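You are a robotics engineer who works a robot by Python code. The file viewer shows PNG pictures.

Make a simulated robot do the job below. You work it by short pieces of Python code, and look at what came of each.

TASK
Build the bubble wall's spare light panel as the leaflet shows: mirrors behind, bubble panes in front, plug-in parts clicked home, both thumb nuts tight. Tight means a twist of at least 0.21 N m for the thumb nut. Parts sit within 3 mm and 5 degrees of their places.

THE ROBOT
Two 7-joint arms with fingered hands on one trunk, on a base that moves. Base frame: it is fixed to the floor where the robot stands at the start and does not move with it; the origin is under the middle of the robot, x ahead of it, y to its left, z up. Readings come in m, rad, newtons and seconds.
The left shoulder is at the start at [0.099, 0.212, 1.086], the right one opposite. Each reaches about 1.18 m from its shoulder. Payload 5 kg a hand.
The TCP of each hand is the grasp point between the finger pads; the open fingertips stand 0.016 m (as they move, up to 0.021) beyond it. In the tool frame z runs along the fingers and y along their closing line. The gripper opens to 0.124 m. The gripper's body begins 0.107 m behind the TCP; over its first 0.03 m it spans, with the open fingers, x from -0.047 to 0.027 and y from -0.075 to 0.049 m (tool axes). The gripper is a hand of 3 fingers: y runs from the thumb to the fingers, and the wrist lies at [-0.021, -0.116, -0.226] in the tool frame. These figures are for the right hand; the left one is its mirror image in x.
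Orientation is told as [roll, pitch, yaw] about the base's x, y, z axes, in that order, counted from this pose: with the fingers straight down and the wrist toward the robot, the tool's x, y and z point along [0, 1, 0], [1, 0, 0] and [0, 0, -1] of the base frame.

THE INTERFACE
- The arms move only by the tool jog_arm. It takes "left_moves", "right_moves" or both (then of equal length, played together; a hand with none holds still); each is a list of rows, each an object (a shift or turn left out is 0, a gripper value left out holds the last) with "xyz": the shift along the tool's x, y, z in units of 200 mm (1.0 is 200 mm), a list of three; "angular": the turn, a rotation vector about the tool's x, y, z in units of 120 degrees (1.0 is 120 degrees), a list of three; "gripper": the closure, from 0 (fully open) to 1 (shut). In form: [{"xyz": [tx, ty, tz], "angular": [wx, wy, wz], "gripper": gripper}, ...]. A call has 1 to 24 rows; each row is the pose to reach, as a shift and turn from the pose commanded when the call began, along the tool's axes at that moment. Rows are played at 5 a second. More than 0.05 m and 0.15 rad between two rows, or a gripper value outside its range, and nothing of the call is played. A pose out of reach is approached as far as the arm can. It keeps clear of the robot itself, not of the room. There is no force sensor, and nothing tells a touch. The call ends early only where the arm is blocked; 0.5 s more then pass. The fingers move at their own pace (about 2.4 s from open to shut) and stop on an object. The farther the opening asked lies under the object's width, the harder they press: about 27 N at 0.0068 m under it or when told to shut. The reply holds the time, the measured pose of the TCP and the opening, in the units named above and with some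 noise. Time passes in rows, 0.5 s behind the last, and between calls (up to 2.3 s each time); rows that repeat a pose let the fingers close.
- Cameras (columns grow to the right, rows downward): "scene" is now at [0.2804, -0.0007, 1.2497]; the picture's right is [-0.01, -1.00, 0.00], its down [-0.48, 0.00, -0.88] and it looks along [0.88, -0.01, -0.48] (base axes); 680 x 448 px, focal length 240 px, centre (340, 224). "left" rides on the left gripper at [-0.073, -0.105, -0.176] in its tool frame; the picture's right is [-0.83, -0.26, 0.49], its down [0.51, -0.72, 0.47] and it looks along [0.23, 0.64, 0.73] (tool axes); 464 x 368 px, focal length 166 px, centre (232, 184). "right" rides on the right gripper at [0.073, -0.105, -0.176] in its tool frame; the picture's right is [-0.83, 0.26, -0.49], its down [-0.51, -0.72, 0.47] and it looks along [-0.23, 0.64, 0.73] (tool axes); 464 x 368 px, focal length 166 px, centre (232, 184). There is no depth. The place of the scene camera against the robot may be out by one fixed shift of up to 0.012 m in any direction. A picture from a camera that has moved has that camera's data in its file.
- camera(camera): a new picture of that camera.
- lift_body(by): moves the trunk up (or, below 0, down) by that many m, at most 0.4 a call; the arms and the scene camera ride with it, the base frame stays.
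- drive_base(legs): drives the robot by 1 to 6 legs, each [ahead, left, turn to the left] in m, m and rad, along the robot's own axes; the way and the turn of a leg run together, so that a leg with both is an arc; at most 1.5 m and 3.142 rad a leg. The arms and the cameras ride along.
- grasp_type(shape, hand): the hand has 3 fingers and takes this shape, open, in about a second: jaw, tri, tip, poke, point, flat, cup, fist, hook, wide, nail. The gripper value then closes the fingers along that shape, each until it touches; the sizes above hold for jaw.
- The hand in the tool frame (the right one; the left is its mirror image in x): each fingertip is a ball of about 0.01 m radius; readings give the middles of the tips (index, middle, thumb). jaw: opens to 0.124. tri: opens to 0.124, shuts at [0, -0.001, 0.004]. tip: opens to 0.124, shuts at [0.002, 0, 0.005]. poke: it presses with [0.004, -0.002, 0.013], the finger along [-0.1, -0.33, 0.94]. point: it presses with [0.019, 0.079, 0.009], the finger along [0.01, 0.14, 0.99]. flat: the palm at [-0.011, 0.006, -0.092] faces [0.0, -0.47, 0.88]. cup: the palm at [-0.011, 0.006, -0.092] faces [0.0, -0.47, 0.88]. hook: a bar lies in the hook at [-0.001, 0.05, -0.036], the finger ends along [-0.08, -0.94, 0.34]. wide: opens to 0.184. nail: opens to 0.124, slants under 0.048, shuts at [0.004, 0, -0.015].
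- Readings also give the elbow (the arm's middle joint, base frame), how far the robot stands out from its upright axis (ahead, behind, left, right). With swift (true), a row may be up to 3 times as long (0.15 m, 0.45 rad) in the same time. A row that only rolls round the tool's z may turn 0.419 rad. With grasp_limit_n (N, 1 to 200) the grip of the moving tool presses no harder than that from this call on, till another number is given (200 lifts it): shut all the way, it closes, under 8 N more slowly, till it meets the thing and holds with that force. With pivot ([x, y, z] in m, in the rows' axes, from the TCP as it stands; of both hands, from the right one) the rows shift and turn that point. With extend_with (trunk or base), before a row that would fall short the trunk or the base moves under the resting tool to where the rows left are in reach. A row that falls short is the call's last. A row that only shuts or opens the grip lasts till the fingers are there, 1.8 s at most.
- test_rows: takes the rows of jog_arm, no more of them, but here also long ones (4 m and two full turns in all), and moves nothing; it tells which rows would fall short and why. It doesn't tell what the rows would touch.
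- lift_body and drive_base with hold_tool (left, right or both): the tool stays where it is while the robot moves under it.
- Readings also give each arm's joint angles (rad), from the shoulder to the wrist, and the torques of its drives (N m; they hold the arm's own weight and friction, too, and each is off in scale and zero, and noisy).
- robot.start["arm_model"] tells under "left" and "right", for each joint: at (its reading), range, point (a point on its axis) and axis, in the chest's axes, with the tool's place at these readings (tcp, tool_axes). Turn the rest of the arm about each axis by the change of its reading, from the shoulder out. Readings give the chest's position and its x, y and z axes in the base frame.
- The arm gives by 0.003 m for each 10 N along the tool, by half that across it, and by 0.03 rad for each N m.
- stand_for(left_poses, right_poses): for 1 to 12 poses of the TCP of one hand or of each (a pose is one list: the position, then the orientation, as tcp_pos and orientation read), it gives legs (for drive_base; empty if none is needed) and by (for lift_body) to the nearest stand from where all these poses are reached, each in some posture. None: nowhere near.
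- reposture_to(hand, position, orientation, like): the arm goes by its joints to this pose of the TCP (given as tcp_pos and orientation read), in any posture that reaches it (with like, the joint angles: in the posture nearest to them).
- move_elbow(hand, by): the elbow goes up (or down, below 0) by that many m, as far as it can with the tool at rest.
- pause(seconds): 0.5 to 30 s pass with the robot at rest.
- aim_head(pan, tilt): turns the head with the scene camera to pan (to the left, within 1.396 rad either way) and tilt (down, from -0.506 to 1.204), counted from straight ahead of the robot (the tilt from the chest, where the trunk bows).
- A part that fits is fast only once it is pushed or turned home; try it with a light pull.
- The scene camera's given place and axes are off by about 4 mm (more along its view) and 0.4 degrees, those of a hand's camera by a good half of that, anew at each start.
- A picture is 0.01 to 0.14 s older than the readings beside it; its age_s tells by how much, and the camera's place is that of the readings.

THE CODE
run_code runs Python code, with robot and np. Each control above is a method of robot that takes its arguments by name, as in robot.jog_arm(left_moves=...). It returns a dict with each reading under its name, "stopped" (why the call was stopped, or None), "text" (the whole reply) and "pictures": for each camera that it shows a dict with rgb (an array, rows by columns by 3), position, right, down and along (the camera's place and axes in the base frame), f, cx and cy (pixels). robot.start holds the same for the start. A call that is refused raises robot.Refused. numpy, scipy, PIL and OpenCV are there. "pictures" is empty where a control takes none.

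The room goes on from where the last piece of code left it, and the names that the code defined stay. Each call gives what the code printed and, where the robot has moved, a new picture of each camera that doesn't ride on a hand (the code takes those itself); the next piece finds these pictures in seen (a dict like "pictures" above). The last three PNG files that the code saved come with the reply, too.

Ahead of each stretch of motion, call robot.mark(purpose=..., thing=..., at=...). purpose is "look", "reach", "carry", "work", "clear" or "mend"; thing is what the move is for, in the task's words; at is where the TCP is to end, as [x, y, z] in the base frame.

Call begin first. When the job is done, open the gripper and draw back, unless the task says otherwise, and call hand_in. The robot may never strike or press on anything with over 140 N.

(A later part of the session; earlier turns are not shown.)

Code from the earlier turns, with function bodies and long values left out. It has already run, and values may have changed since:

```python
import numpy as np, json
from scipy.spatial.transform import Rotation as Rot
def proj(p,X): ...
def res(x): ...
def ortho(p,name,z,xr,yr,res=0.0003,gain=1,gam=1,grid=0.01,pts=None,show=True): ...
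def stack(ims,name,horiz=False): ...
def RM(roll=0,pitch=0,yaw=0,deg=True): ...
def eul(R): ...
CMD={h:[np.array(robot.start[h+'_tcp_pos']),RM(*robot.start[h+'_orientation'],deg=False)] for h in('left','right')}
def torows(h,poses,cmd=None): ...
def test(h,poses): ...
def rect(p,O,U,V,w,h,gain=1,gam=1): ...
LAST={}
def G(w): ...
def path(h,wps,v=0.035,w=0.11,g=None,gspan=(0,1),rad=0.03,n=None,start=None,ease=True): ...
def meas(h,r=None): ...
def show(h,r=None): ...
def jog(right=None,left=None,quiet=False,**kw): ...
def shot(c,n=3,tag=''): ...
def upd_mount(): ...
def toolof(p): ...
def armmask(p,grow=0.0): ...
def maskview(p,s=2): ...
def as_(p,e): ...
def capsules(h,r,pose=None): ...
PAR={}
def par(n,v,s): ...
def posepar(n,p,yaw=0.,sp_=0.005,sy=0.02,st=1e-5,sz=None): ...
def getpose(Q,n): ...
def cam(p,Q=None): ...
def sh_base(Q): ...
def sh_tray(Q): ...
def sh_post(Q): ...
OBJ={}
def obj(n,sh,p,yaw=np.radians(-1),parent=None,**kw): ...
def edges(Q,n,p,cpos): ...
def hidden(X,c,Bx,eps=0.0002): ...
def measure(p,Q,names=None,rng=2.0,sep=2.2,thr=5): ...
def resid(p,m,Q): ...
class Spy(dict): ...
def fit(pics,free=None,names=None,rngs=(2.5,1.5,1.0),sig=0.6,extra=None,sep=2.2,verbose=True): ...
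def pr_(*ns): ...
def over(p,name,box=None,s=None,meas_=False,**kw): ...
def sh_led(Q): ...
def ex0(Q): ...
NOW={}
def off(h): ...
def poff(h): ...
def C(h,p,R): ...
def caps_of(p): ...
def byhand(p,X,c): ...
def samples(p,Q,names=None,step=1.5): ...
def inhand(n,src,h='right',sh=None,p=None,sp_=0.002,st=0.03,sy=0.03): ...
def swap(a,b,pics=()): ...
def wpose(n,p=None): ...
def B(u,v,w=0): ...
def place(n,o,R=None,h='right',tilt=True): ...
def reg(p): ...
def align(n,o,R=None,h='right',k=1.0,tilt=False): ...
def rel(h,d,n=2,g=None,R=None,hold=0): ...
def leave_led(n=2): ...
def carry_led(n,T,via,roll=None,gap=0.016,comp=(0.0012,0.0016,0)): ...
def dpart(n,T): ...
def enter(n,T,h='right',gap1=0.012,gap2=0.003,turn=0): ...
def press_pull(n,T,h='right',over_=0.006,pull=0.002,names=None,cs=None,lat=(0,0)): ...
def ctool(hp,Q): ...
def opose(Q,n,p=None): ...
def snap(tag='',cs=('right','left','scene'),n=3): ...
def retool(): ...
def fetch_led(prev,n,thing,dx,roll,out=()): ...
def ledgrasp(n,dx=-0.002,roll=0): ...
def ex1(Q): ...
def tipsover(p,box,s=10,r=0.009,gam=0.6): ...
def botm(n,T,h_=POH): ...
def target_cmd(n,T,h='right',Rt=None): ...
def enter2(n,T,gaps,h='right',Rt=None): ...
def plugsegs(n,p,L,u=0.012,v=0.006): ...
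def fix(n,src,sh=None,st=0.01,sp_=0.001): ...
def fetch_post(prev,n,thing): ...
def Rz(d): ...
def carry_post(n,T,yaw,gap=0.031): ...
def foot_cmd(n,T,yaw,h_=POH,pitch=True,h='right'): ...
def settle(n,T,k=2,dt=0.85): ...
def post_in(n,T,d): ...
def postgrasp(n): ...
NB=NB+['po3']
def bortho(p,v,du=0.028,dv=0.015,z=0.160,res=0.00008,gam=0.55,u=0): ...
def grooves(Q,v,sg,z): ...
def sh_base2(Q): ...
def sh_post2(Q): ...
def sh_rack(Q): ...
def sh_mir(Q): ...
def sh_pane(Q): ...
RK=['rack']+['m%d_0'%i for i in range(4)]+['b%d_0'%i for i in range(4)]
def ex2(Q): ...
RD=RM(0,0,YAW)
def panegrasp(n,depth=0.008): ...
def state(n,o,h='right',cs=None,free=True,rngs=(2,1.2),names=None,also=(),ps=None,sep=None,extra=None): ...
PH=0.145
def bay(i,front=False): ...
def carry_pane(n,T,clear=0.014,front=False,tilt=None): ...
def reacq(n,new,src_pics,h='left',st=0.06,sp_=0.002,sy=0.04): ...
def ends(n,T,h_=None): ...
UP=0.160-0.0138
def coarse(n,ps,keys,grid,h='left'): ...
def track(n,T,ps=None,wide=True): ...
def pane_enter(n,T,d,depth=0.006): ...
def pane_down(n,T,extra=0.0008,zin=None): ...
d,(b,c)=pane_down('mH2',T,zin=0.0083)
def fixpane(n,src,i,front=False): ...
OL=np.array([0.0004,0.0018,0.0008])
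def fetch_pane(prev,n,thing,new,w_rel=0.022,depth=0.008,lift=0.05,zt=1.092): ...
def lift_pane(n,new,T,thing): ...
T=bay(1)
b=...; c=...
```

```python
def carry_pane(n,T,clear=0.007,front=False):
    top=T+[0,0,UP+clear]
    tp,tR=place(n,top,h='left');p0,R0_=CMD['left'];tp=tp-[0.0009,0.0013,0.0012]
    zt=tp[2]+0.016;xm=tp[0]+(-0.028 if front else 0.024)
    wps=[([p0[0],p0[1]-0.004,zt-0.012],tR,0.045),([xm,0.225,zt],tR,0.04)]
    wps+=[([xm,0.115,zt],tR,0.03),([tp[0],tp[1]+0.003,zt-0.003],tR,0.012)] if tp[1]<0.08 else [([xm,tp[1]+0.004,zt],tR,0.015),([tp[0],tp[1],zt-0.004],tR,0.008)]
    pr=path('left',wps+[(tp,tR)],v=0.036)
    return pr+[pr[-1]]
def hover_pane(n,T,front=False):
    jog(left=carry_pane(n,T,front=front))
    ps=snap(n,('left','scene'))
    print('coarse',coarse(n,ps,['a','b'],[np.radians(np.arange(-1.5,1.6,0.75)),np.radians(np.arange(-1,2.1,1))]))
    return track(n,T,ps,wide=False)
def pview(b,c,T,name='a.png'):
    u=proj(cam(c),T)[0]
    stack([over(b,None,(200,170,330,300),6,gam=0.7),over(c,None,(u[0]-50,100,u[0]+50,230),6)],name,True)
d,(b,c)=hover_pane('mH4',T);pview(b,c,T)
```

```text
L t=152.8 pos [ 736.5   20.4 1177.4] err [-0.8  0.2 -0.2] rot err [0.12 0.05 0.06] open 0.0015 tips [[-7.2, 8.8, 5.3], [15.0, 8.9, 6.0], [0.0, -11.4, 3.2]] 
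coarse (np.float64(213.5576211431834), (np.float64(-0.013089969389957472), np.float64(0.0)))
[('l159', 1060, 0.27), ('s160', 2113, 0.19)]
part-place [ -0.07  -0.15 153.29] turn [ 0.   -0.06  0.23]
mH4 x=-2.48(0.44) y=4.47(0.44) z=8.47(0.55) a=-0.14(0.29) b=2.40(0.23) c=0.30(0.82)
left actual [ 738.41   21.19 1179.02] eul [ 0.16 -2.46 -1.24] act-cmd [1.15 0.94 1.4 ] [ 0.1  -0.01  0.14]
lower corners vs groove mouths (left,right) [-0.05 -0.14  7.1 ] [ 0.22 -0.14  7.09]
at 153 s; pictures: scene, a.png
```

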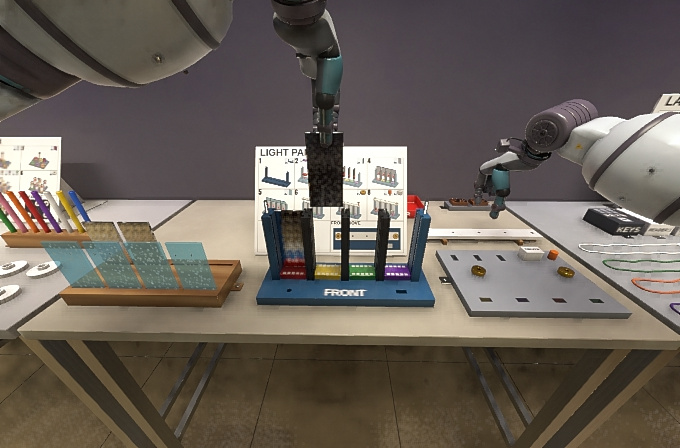

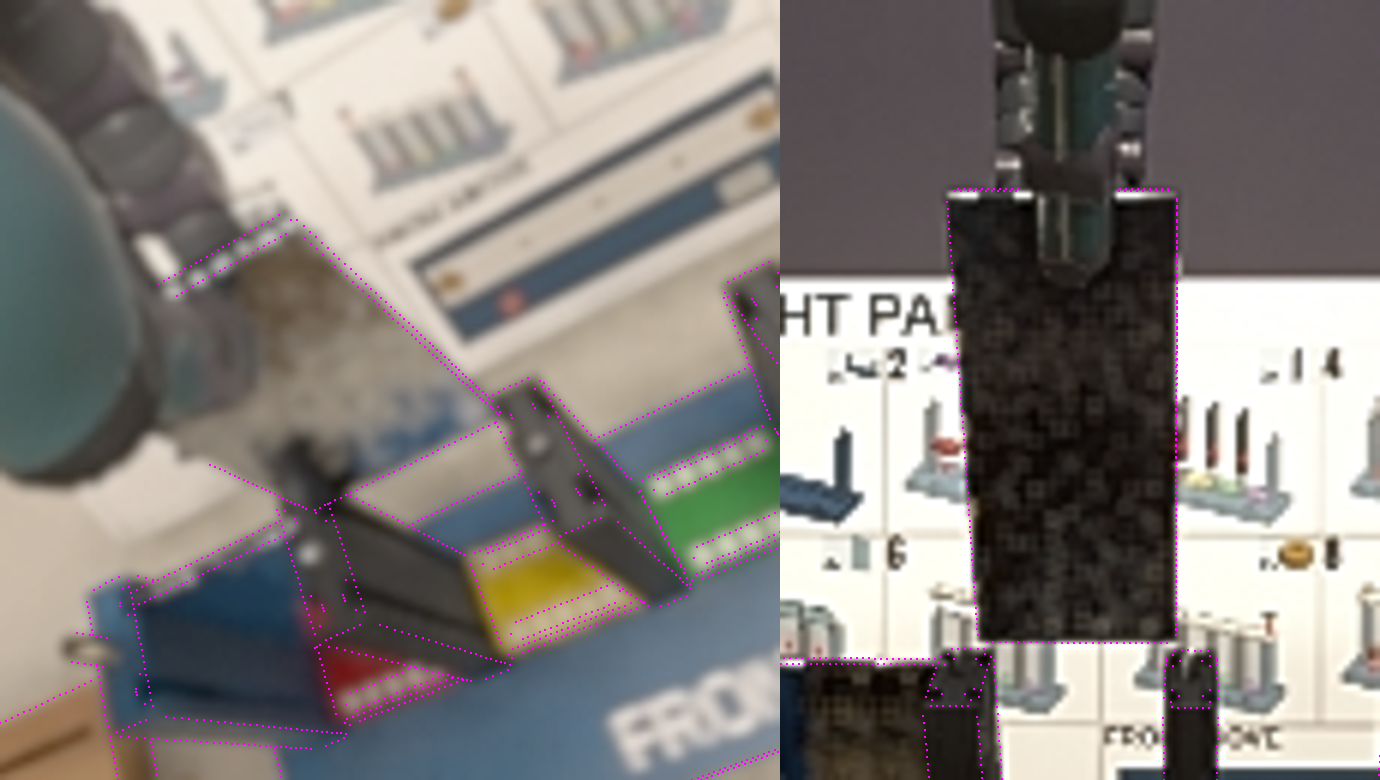

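```python
def pane_enter(n,T,d,depth=0.006):
    p0,R0_=CMD['left'];q=p0-getpose(PAR,'base')[1]@[d[0],d[1],0];z=-d[2]
    rows=[(q+[0,0,z+0.003],R0_,None)]+([(q+[0,0,z+0.002],R0_,None)] if np.hypot(*d[:2])>0.0006 else [])+[(q+[0,0,z-0.001],R0_,None),(q+[0,0,z-depth],R0_,None)]
    jog(left=rows);return track(n,T,wide=False)
def pane_in(n,T,d,extra=0.0006):
    zin=PAR[n+'.z'];l0=off('left')[0][2];b0=PAR[n+'.b'];a0=PAR[n+'.a']
    d2,ps=pane_enter(n,T,d)
    if d2[2]<-0.004 and off('left')[0][2]-l0<0.0013 and np.hypot(*d2[:2])<0.002:
        d3,ps=pane_down(n,T,extra=extra,zin=zin);print('lag change %.2f'%((off('left')[0][2]-l0)*1000));return True,ps
    print('NOT ENTERED');return False,ps
ok,(b,c)=pane_in('mH4',T,d)
stack([over(b,None,(190,160,330,300),6,gam=0.7),over(c,None,(260,150,370,290),6)],'a.png',True)
```

```text
L t=153.9 pos [ 736.6   21.6 1165.5] err [-0.6  1.2  1. ] rot err [0.12 0.05 0.06] open 0.0015 tips [[-7.2, 8.8, 5.3], [15.0, 8.9, 6.0], [0.0, -11.4, 3.2]] 
[('l161', 1100, 0.26), ('s162', 2100, 0.21)]
part-place [ -0.07  -0.17 139.96] turn [-0.04 -0.15  0.97]
mH4 x=-2.78(0.45) y=3.48(0.47) z=8.37(0.56) a=-0.01(0.34) b=2.22(0.23) c=1.04(0.85)
left actual [ 738.72   22.13 1165.8 ] eul [ 0.02 -2.38 -1.23] act-cmd [1.54 1.74 1.28] [-0.04  0.08  0.14]
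lower corners vs groove mouths (left,right) [-0.26 -0.27 -6.26] [ 0.9  -0.26 -6.21]
L t=156.1 pos [ 737.1   21.2 1024.8] err [-0.1  0.7  0.9] rot err [0.12 0.05 0.06] open 0.0018 tips [[-7.2, 8.8, 5.3], [15.0, 8.9, 6.0], [0.0, -11.4, 3.2]] 
[('l163', 1532, 0.23), ('s164', 1897, 0.2)]
part-place [-1.16  0.72 -0.19] turn [ 0.49 -0.26  0.39]
mH4 x=-2.38(0.67) y=4.19(1.00) z=8.08(0.89) a=0.48(2.72) b=2.26(0.79) c=0.47(1.82)
left actual [ 737.24   22.34 1025.94] eul [ 0.03 -2.52 -1.24] act-cmd [0.01 1.83 2.07] [-0.03 -0.06  0.14]
lower corners vs groove mouths (left,right) [  -0.73    1.97 -146.09] [  -0.27    1.97 -146.68]
lag change 0.67
at 156 s; pictures: scene, a.png
```

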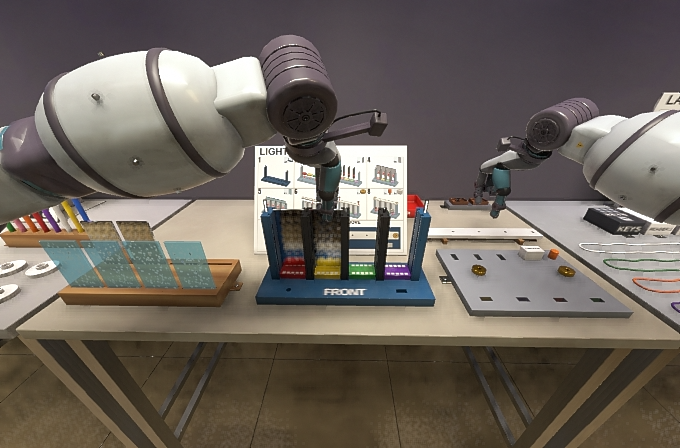

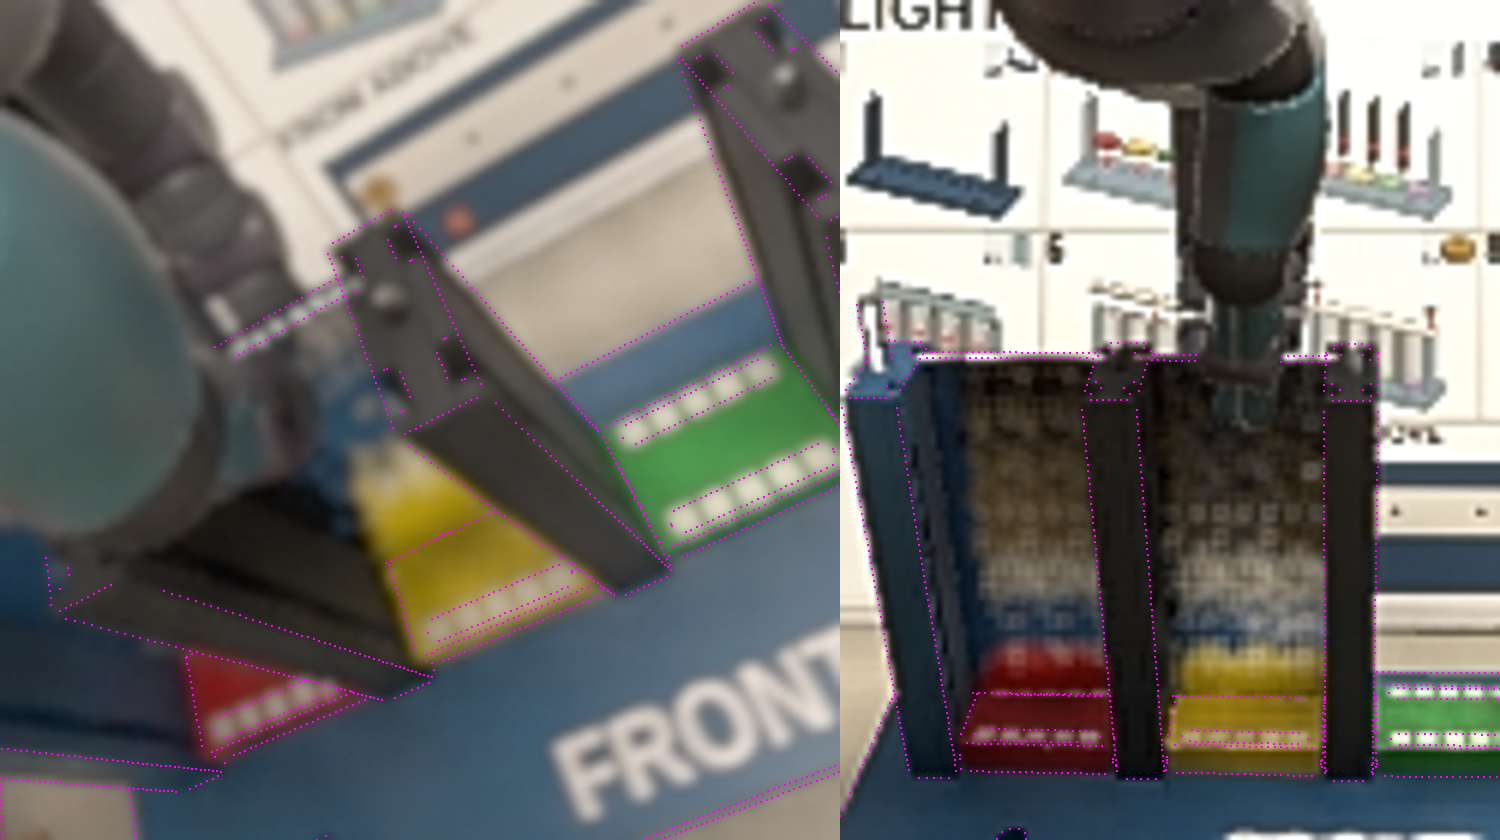

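```python
fixpane('m2','mH4',1)
b,c=fetch_pane('second mirror','m2_0','third mirror','mH5')
stack([over(b,None,(180,170,340,310),5,gam=0.8),over(c,None,(50,150,230,290),5)],'a.png',True)
T=bay(2)
if LAST['r']['left_opening']<0.008:
    b,c=lift_pane('mH5','mH6',T,'third mirror')
    stack([over(b,None,(180,170,340,310),5,gam=0.8),over(c,None,(50,120,210,280),5)],'b.png',True)
    print(test('left',carry_pane('mH6',T)[:24]))
```

```text
L t=162.8 pos [749.3 447.3 991.4] err [-1.2  0.8 -1.1] rot err [-0.23 -0.22 -0.1 ] open 0.0018 tips [[-9.3, 9.2, 5.4], [16.0, 10.0, 5.1], [0.3, -11.3, 2.7]] 
[('l165', 921, 0.32), ('s166', 1862, 0.2)]
part-place [ 0.58  0.96 -0.15] turn [-0.2   0.2   0.59]
mH5 x=-0.83(0.68) y=4.28(0.79) z=8.28(1.12) a=-0.06(1.59) b=0.57(1.71) c=0.70(0.74)
left actual [750.71 448.42 992.9 ] eul [-0.14 -0.38 -1.27] act-cmd [0.19 1.93 0.39] [-0.14 -0.37 -0.11]
L t=164.5 pos [ 751.4  446.3 1093.1] err [ 0.9 -0.2  0.6] rot err [-0.28  0.12 -0.15] open 0.0005 tips [[-9.3, 9.2, 5.4], [15.1, 9.6, 4.6], [0.3, -11.3, 2.7]] 
coarse (np.float64(199.0582408391775), (np.float64(-0.013089969389957472), np.float64(0.03490658503988659)))
[('l167', 745, 0.35), ('s168', 1945, 0.21)]
part-place [  5.86 505.45  68.69] turn [-0.7   2.47  0.33]
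mH6 x=-0.74(0.49) y=4.38(0.57) z=8.37(0.69) a=-0.38(0.53) b=2.41(0.36) c=0.43(0.52)
left actual [ 750.91  448.55 1094.43] eul [-0.32  0.05 -1.25] act-cmd [0.39 2.07 1.92] [-0.32  0.06 -0.09]
every row is in reach
left fingertips at the last pose, as now bent (base frame): [[0.743, -0.067, 1.173], [0.743, -0.042, 1.173], [0.723, -0.057, 1.174]]
at 164 s; pictures: scene, a.png, b.png
```

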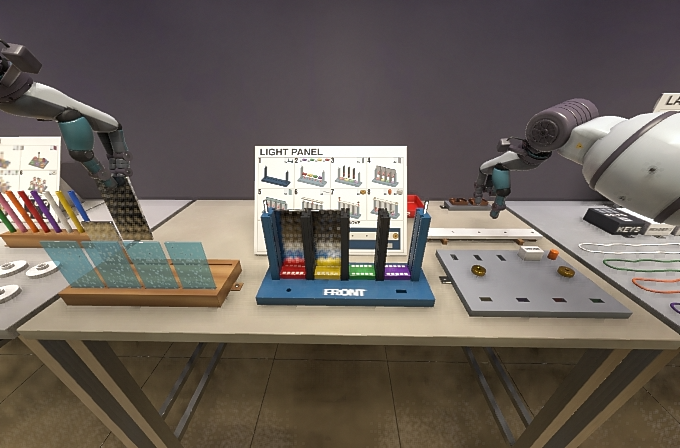

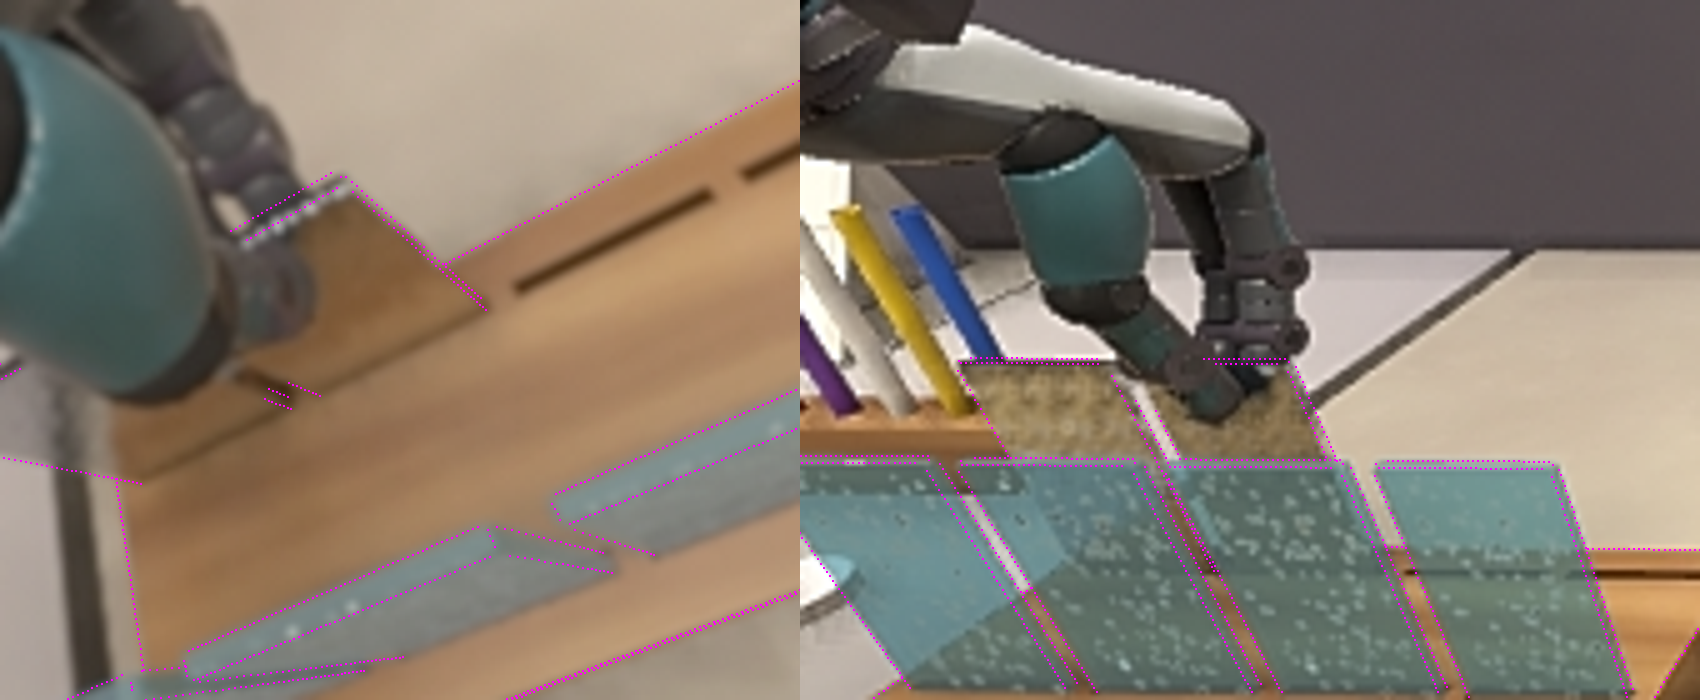

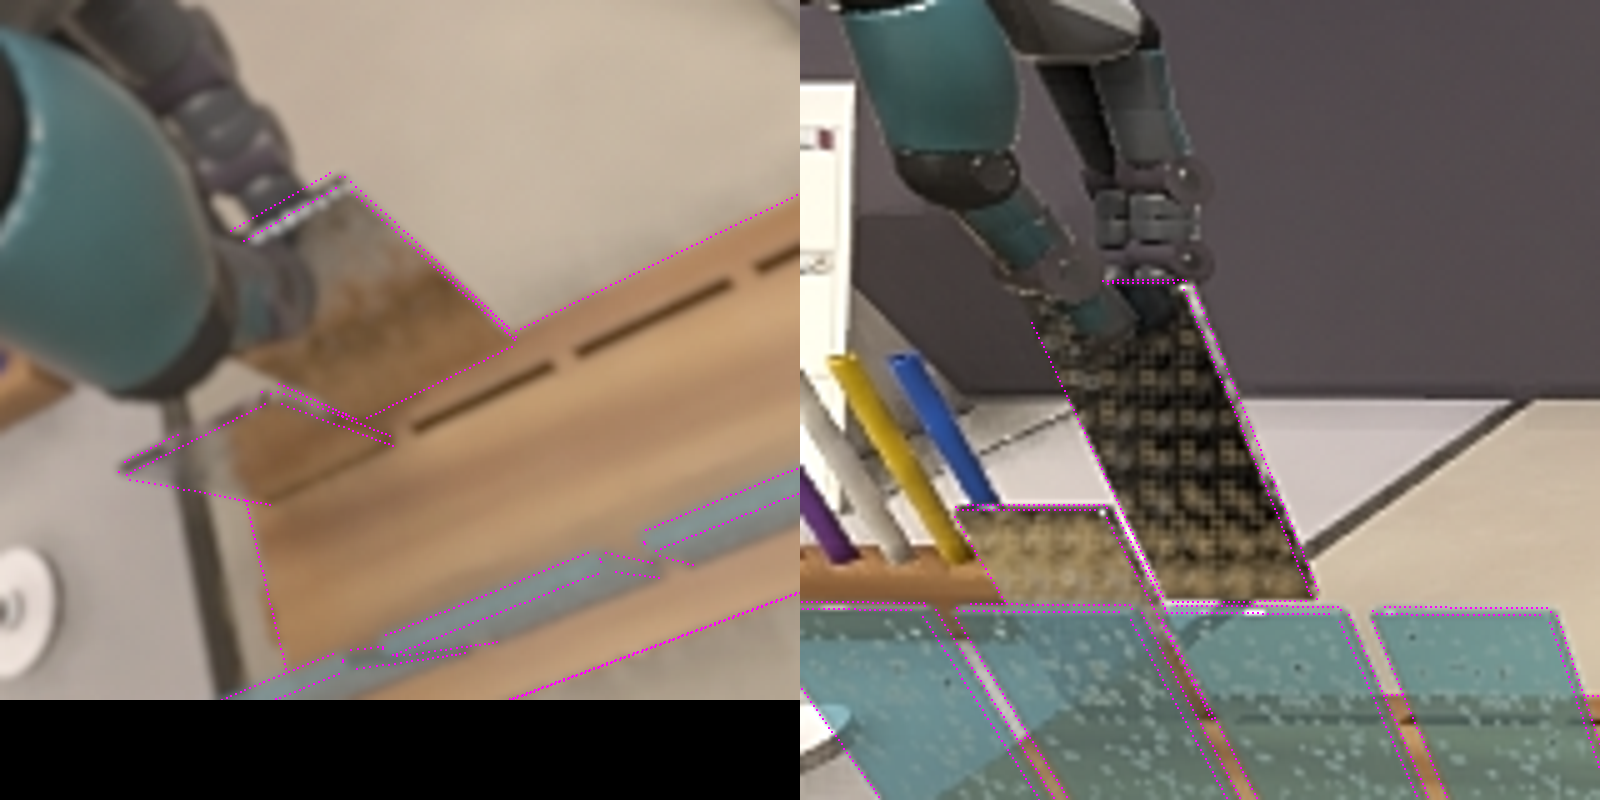

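```python
par('mH6.x',-0.0019,0.001);PAR['mH6.b']=np.radians(2.2)
d,(b,c)=hover_pane('mH6',T);pview(b,c,T)
```

```text
L t=168.7 pos [ 734.   -56.4 1176.3] err [-1.4  1.5 -1.5] rot err [-0.23 -0.09  0.06] open 0.0012 tips [[-9.3, 9.2, 5.4], [14.8, 8.1, 5.3], [0.3, -11.3, 2.7]] 
coarse (np.float64(183.6528867941841), (np.float64(0.0), np.float64(-0.017453292519943295)))
[('l169', 873, 0.29), ('s170', 2013, 0.2)]
part-place [ -2.55   0.72 152.56] turn [ 0.64 -0.86 -0.04]
mH6 x=-2.63(0.45) y=3.44(0.46) z=8.51(0.57) a=0.54(0.31) b=1.45(0.24) c=0.19(0.82)
left actual [ 734.51  -54.95 1178.25] eul [ 0.11 -2.31 -1.4 ] act-cmd [-0.84  2.96  0.48] [-0.3 -0.1  0.2]
lower corners vs groove mouths (left,right) [-0.35  2.34  6.77] [-0.38  2.34  6.01]
at 169 s; pictures: scene, a.png
```

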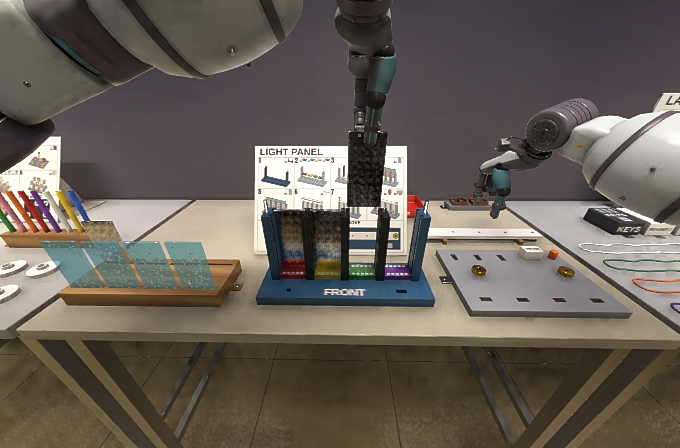

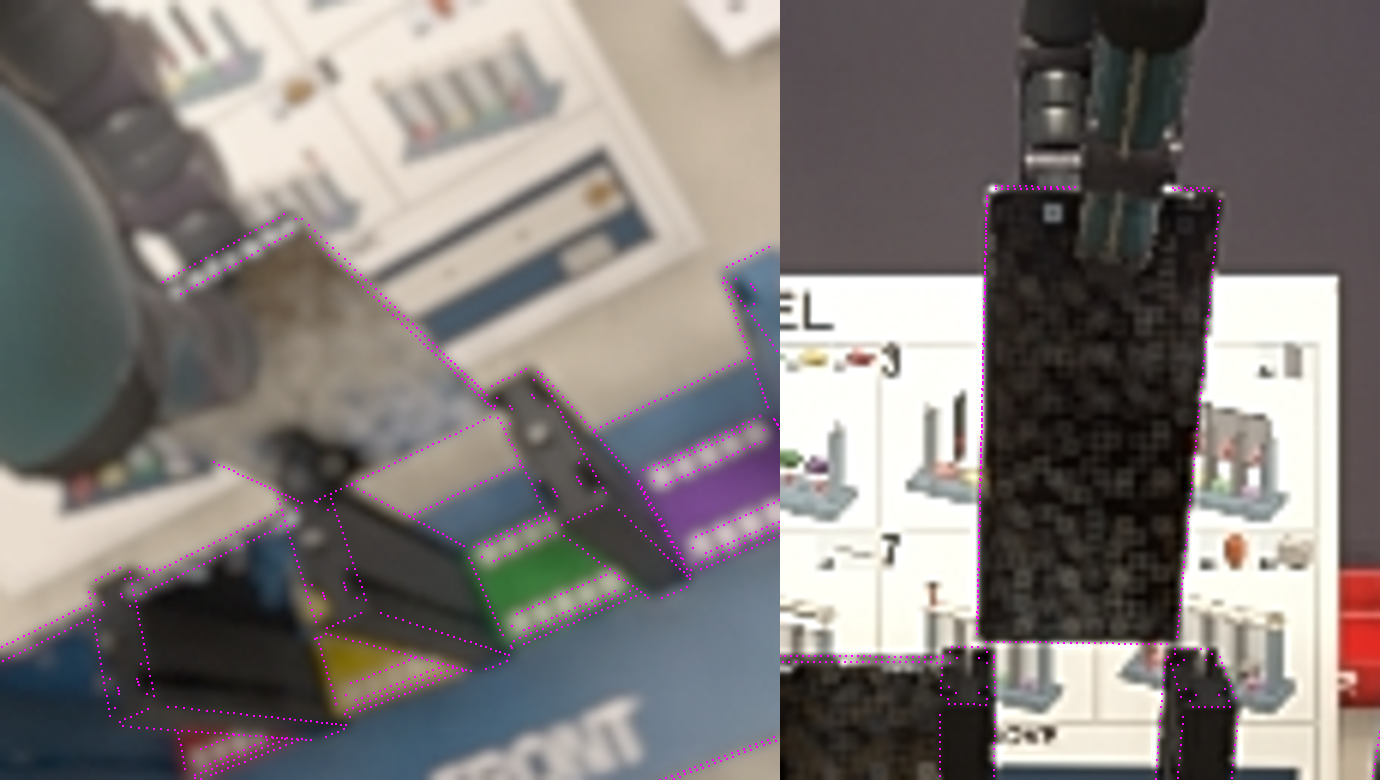

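```python
def pane_fine(n,T):
    jog(left=enter2(n,T,[UP+0.004,UP+0.003],h='left'));return track(n,T,wide=False)
def upright(n):
    e=Rot.from_matrix(getpose(PAR,'base')[1].T@opose(PAR,n,NOW)[1]).as_euler('xyz',degrees=True);return abs(e[0])<0.5 and abs(e[1])<0.7 and abs(e[2])<1.5
d,(b,c)=pane_fine('mH6',T);pview(b,c,T,'b.png')
if np.hypot(*d[:2])<0.0016 and upright('mH6'):
    ok,(b,c)=pane_in('mH6',T,d)
    stack([over(b,None,(190,160,330,300),6,gam=0.7),over(c,None,(300,150,410,290),6)],'a.png',True)
```

```text
L t=169.5 pos [ 735.6  -57.7 1174. ] err [-2.2  1.1 -0.4] rot err [-0.04  0.2   0.06] open 0.0012 tips [[-9.3, 9.2, 5.4], [14.8, 8.1, 5.3], [0.3, -11.3, 2.7]] 
[('l171', 867, 0.29), ('s172', 2012, 0.21)]
part-place [  0.13  -0.77 150.02] turn [ 0.18  0.14 -0.63]
mH6 x=-2.61(0.45) y=3.84(0.42) z=8.82(0.56) a=0.52(0.31) b=1.44(0.27) c=-0.36(0.80)
left actual [ 736.98  -56.97 1175.38] eul [-0.35 -1.29 -1.42] act-cmd [-0.78  1.81  0.97] [-0.1   0.05  0.13]
lower corners vs groove mouths (left,right) [ 0.15 -0.32  3.92] [-0.6  -0.31  3.71]
L t=170.4 pos [ 736.4  -58.6 1163.3] err [-1.6 -0.1 -1.3] rot err [-0.04  0.2   0.06] open 0.0013 tips [[-8.3, 9.0, 4.8], [14.8, 8.6, 3.5], [-0.9, -10.4, 2.8]] 
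[('l173', 866, 0.32), ('s174', 2008, 0.22)]
part-place [  0.94  -0.91 140.54] turn [ 0.4   0.29 -0.06]
mH6 x=-2.50(0.46) y=3.93(0.43) z=8.72(0.59) a=0.72(0.32) b=1.57(0.34) c=0.19(0.95)
left actual [ 737.68  -57.2  1166.  ] eul [-0.31 -1.29 -1.4 ] act-cmd [-0.32  1.26  1.42] [-0.06  0.05  0.15]
lower corners vs groove mouths (left,right) [ 0.26  0.11 -5.41] [ 0.18  0.11 -5.89]
L t=172.6 pos [ 735.2  -58.7 1023.8] err [-2.2 -0.9  0.5] rot err [ 0.02 -0.04  0.07] open 0.0013 tips [[-8.3, 8.9, 4.5], [14.8, 8.6, 3.5], [-0.2, -12.1, 2.4]] 
[('l175', 1169, 0.29), ('s176', 1787, 0.21)]
part-place [-0.2   0.14 -0.29] turn [1.04 0.46 0.  ]
mH6 x=-2.47(0.62) y=4.28(1.00) z=8.15(0.79) a=1.45(2.57) b=1.85(0.37) c=0.30(1.77)
left actual [ 736.52  -56.49 1025.74] eul [-0.4  -1.38 -1.45] act-cmd [-0.83  1.33  2.4 ] [-0.16 -0.04  0.1 ]
lower corners vs groove mouths (left,right) [  -1.37    2.77 -145.85] [  -1.38    2.78 -147.08]
lag change 1.43
at 173 s; pictures: scene, b.png, a.png
```

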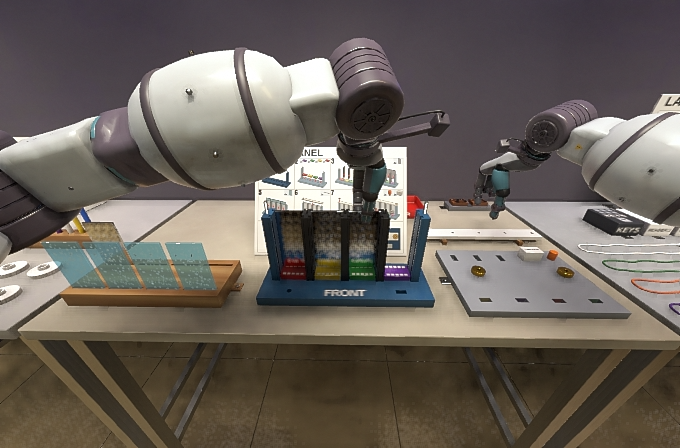

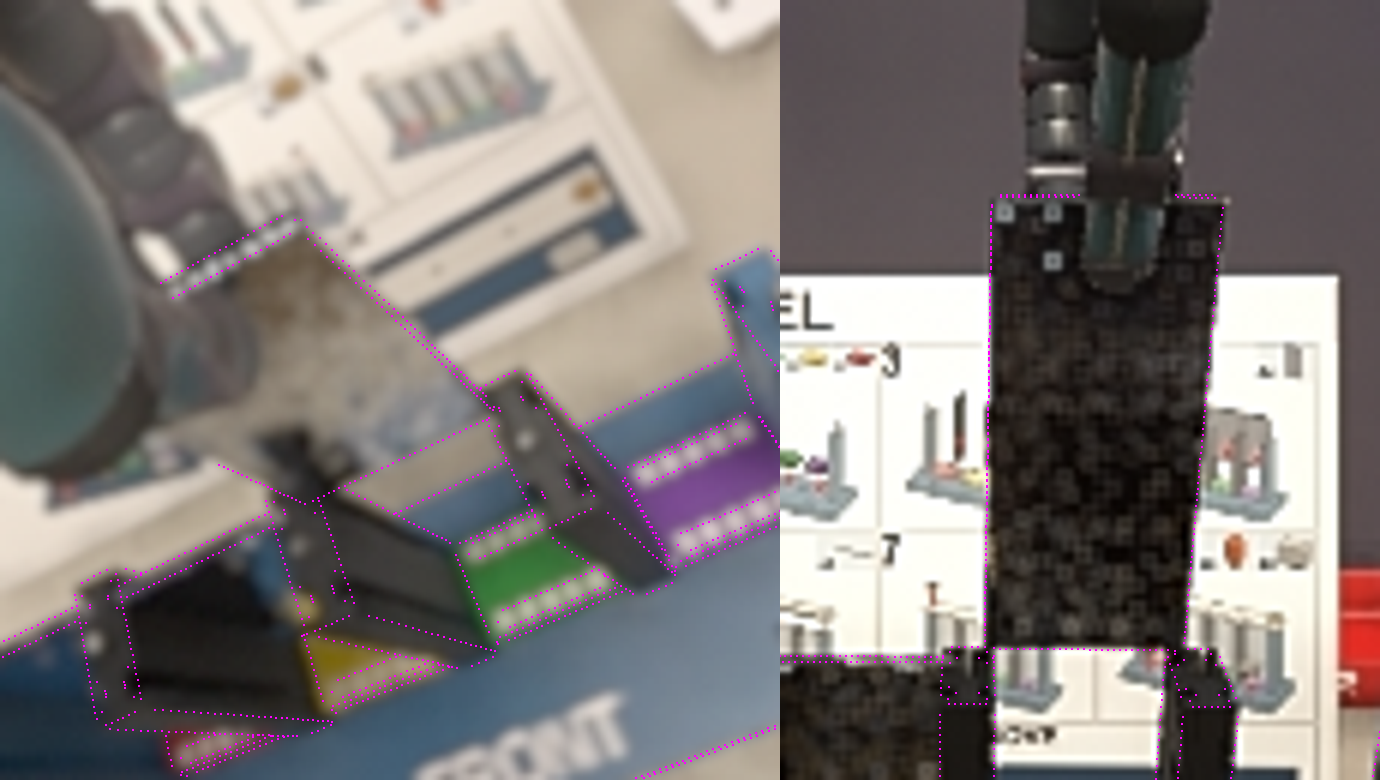

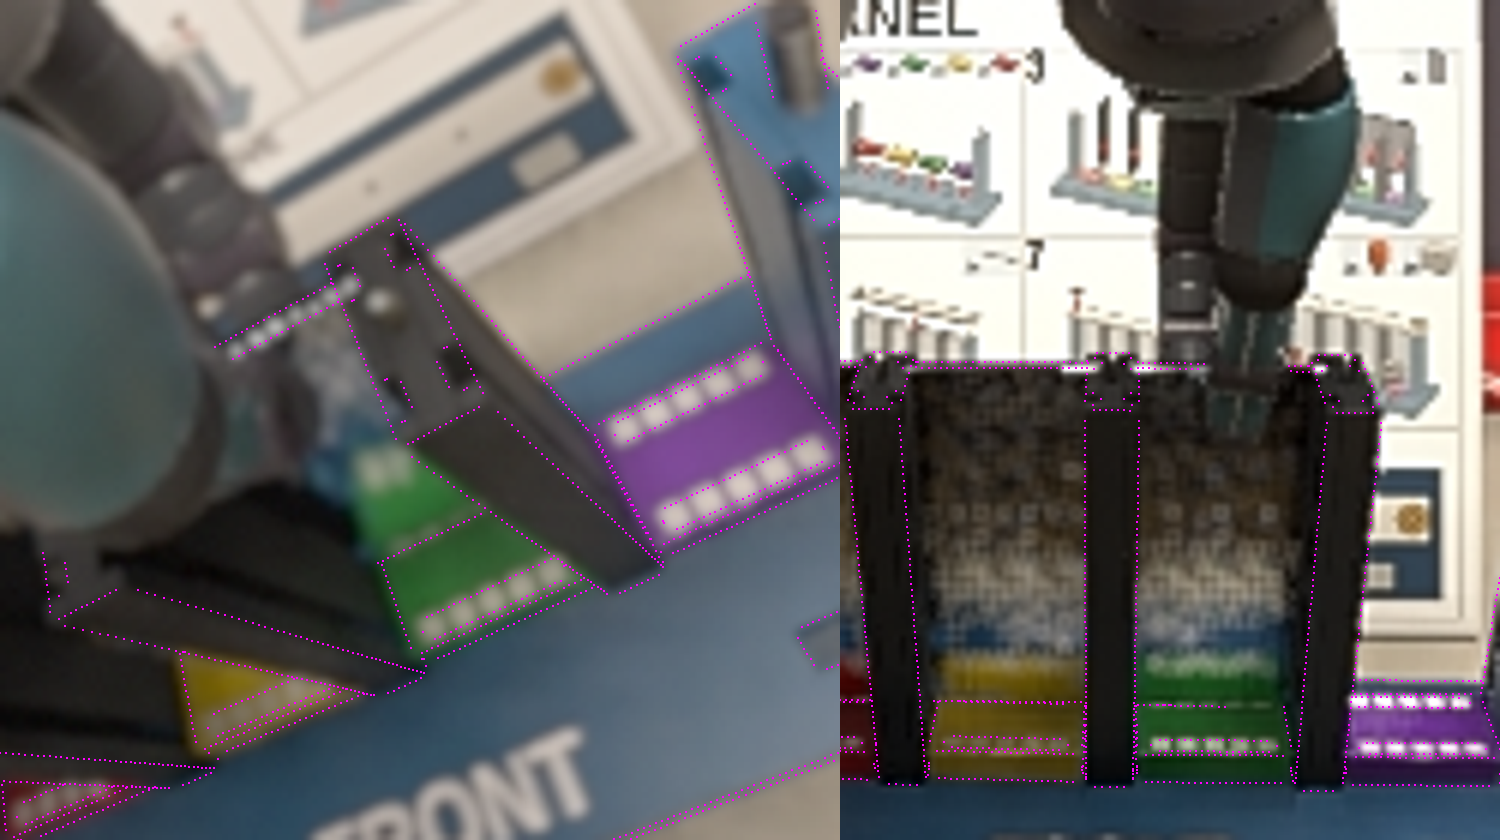

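```python
fixpane('m3','mH6',2)
b,c=fetch_pane('third mirror','m3_0','fourth mirror','mH7')
T=bay(3)
if LAST['r']['left_opening']<0.008:
    par('mH7.x',-0.0022,0.001)
    b,c=lift_pane('mH7','mH8',T,'fourth mirror')
    stack([over(b,None,(180,170,340,310),5,gam=0.8),over(c,None,(20,120,180,280),5)],'b.png',True)
    pp=carry_pane('mH8',T);print(len(pp),test('left',pp[:23]+[(pp[-1][0]-[0,0,0.155],pp[-1][1])]))
```

```text
L t=180.0 pos [750.8 526.5 993. ] err [-1.5 -0.2  0.5] rot err [-0.23  0.18 -0.04] open 0.0022 tips [[-8.6, 7.7, 5.4], [16.1, 8.9, 3.9], [-0.5, -11.6, 3.1]] 
[('l177', 606, 0.44), ('s178', 1765, 0.2)]
part-place [-0.47  0.72  0.33] turn [ 0.31 -0.43  0.17]
mH7 x=-1.86(0.65) y=5.54(0.78) z=8.46(1.03) a=0.54(1.29) b=-0.64(1.41) c=0.18(0.72)
left actual [752.4  527.12 993.22] eul [-0.23  0.21 -1.17] act-cmd [0.06 0.42 0.69] [-0.23  0.22 -0.01]
L t=181.7 pos [ 750.5  526.9 1093.1] err [-1.8  0.2  0.6] rot err [-0.22  0.29 -0.04] open 0.0025 tips [[-8.4, 8.1, 5.0], [14.8, 8.9, 3.9], [-0.5, -11.6, 3.1]] 
coarse (np.float64(190.16359294882506), (np.float64(-0.026179938779914945), np.float64(0.03490658503988659)))
[('l179', 553, 0.36), ('s180', 1874, 0.21)]
part-place [  4.32 664.17  68.04] turn [-0.87  1.76 -0.52]
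mH8 x=-1.62(0.50) y=5.05(0.56) z=8.38(0.74) a=-0.54(0.50) b=1.54(0.34) c=-0.51(0.48)
left actual [ 751.85  528.31 1093.78] eul [-0.33  0.22 -1.16] act-cmd [-0.48  1.61  1.24] [-0.33  0.23  0.  ]
24 every row is in reach
left fingertips at the last pose, as now bent (base frame): [[0.741, -0.145, 1.017], [0.742, -0.122, 1.019], [0.721, -0.136, 1.019]]
at 182 s; pictures: scene, b.png
```

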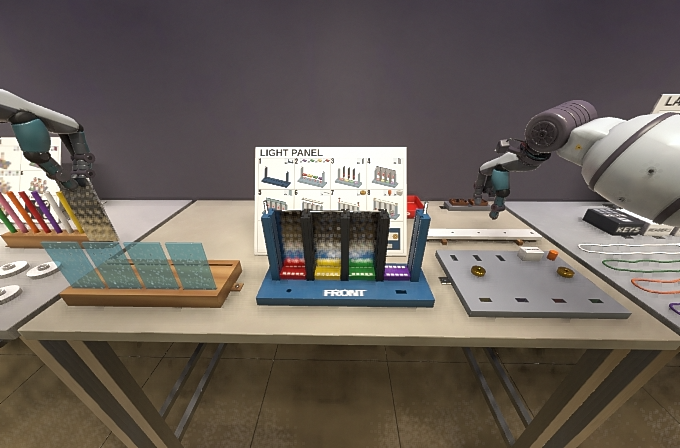

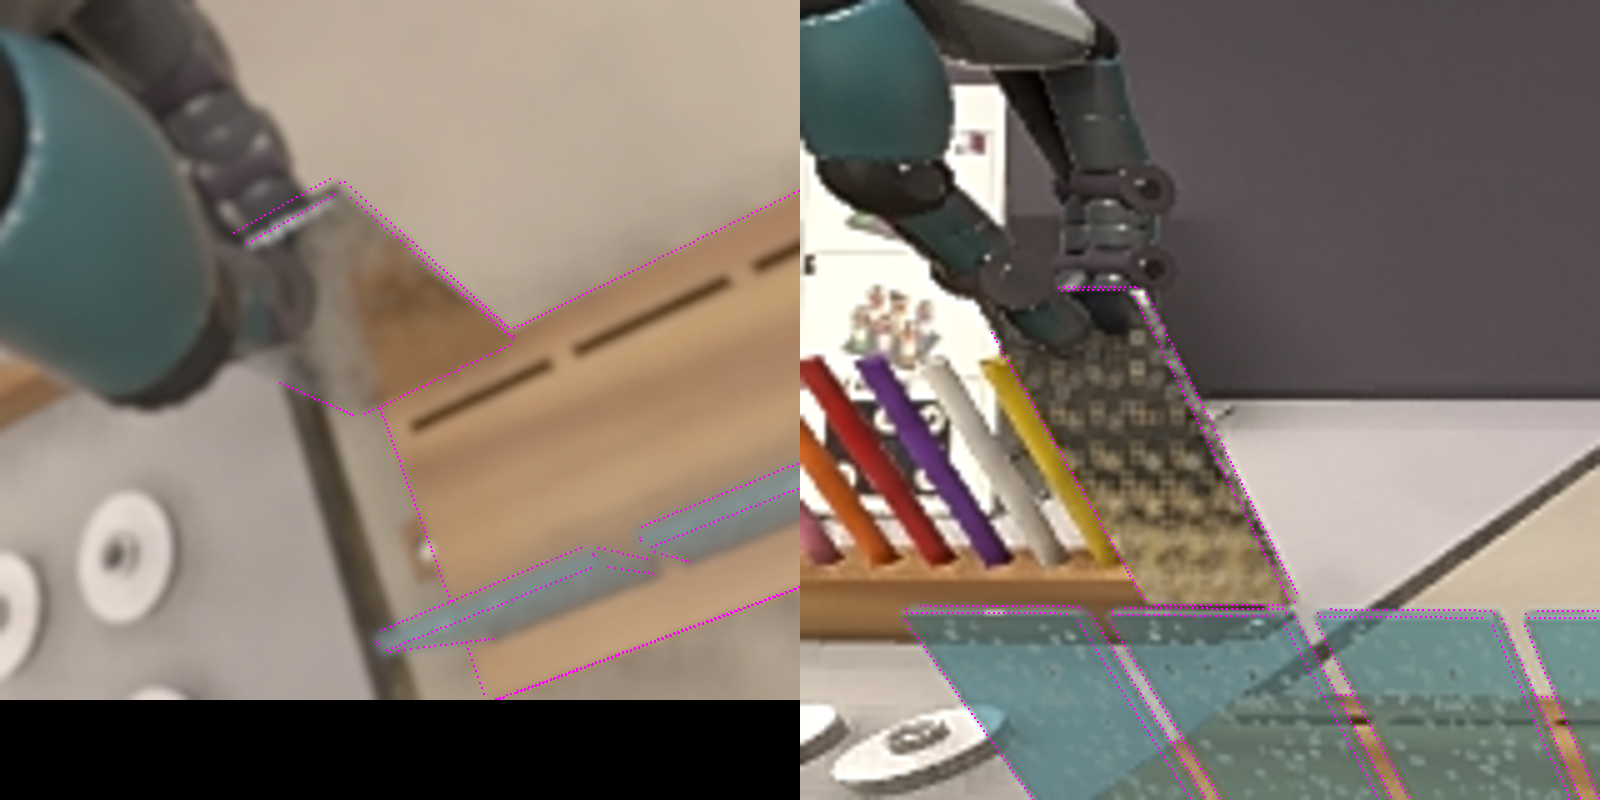

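```python
par('mH8.x',-0.0024,0.001);PAR['mH8.b']=np.radians(1.3);PAR['mH8.a']=-0.003
d,(b,c)=hover_pane('mH8',T);pview(b,c,T,'c.png')
if np.hypot(*d[:2])>0.0012 or not upright('mH8'):
    d,(b,c)=pane_fine('mH8',T);pview(b,c,T,'b.png')
```

```text
L t=186.9 pos [ 732.9 -137.1 1176.7] err [-1.3 -0.2 -1.1] rot err [ 0.07  0.04 -0.03] open 0.0014 tips [[-8.9, 7.3, 4.8], [15.0, 10.4, 4.0], [-0.5, -11.6, 3.1]] 
coarse (np.float64(100.58556770376761), (np.float64(-0.026179938779914945), np.float64(0.03490658503988659)))
[('l181', 666, 0.32), ('s182', 1792, 0.2)]
part-place [ -1.69   0.18 152.35] turn [-0.52  1.6  -1.02]
mH8 x=-3.09(0.49) y=4.92(0.49) z=8.61(0.57) a=-0.89(0.41) b=2.93(0.28) c=-1.53(0.94)
left actual [ 734.11 -135.2  1177.88] eul [ 0.34 -1.33 -0.67] act-cmd [-0.09  1.66  0.12] [ 0.18 -0.03 -0.01]
lower corners vs groove mouths (left,right) [-5.17 -1.08  5.9 ] [-6.36 -1.06  6.52]
L t=187.6 pos [ 735.4 -135.9 1173.3] err [-0.8  1.  -1.4] rot err [ 0.16  0.22 -0.1 ] open 0.0013 tips [[-8.9, 7.3, 4.8], [15.0, 10.4, 4.0], [-0.7, -12.4, 2.3]] 
[('l183', 680, 0.28), ('s184', 1789, 0.19)]
part-place [  1.21   0.41 148.92] turn [ 0.04 -0.11  0.08]
mH8 x=-3.07(0.47) y=4.87(0.49) z=8.59(0.57) a=-0.77(0.39) b=2.68(0.22) c=-1.52(0.82)
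left actual [ 737.32 -134.86 1174.52] eul [ 0.73 -2.81  0.4 ] act-cmd [ 1.1   2.09 -0.14] [0.09 0.11 0.07]
lower corners vs groove mouths (left,right) [1.43 0.51 2.74] [1.53 0.51 2.7 ]
at 188 s; pictures: scene, c.png, b.png
```

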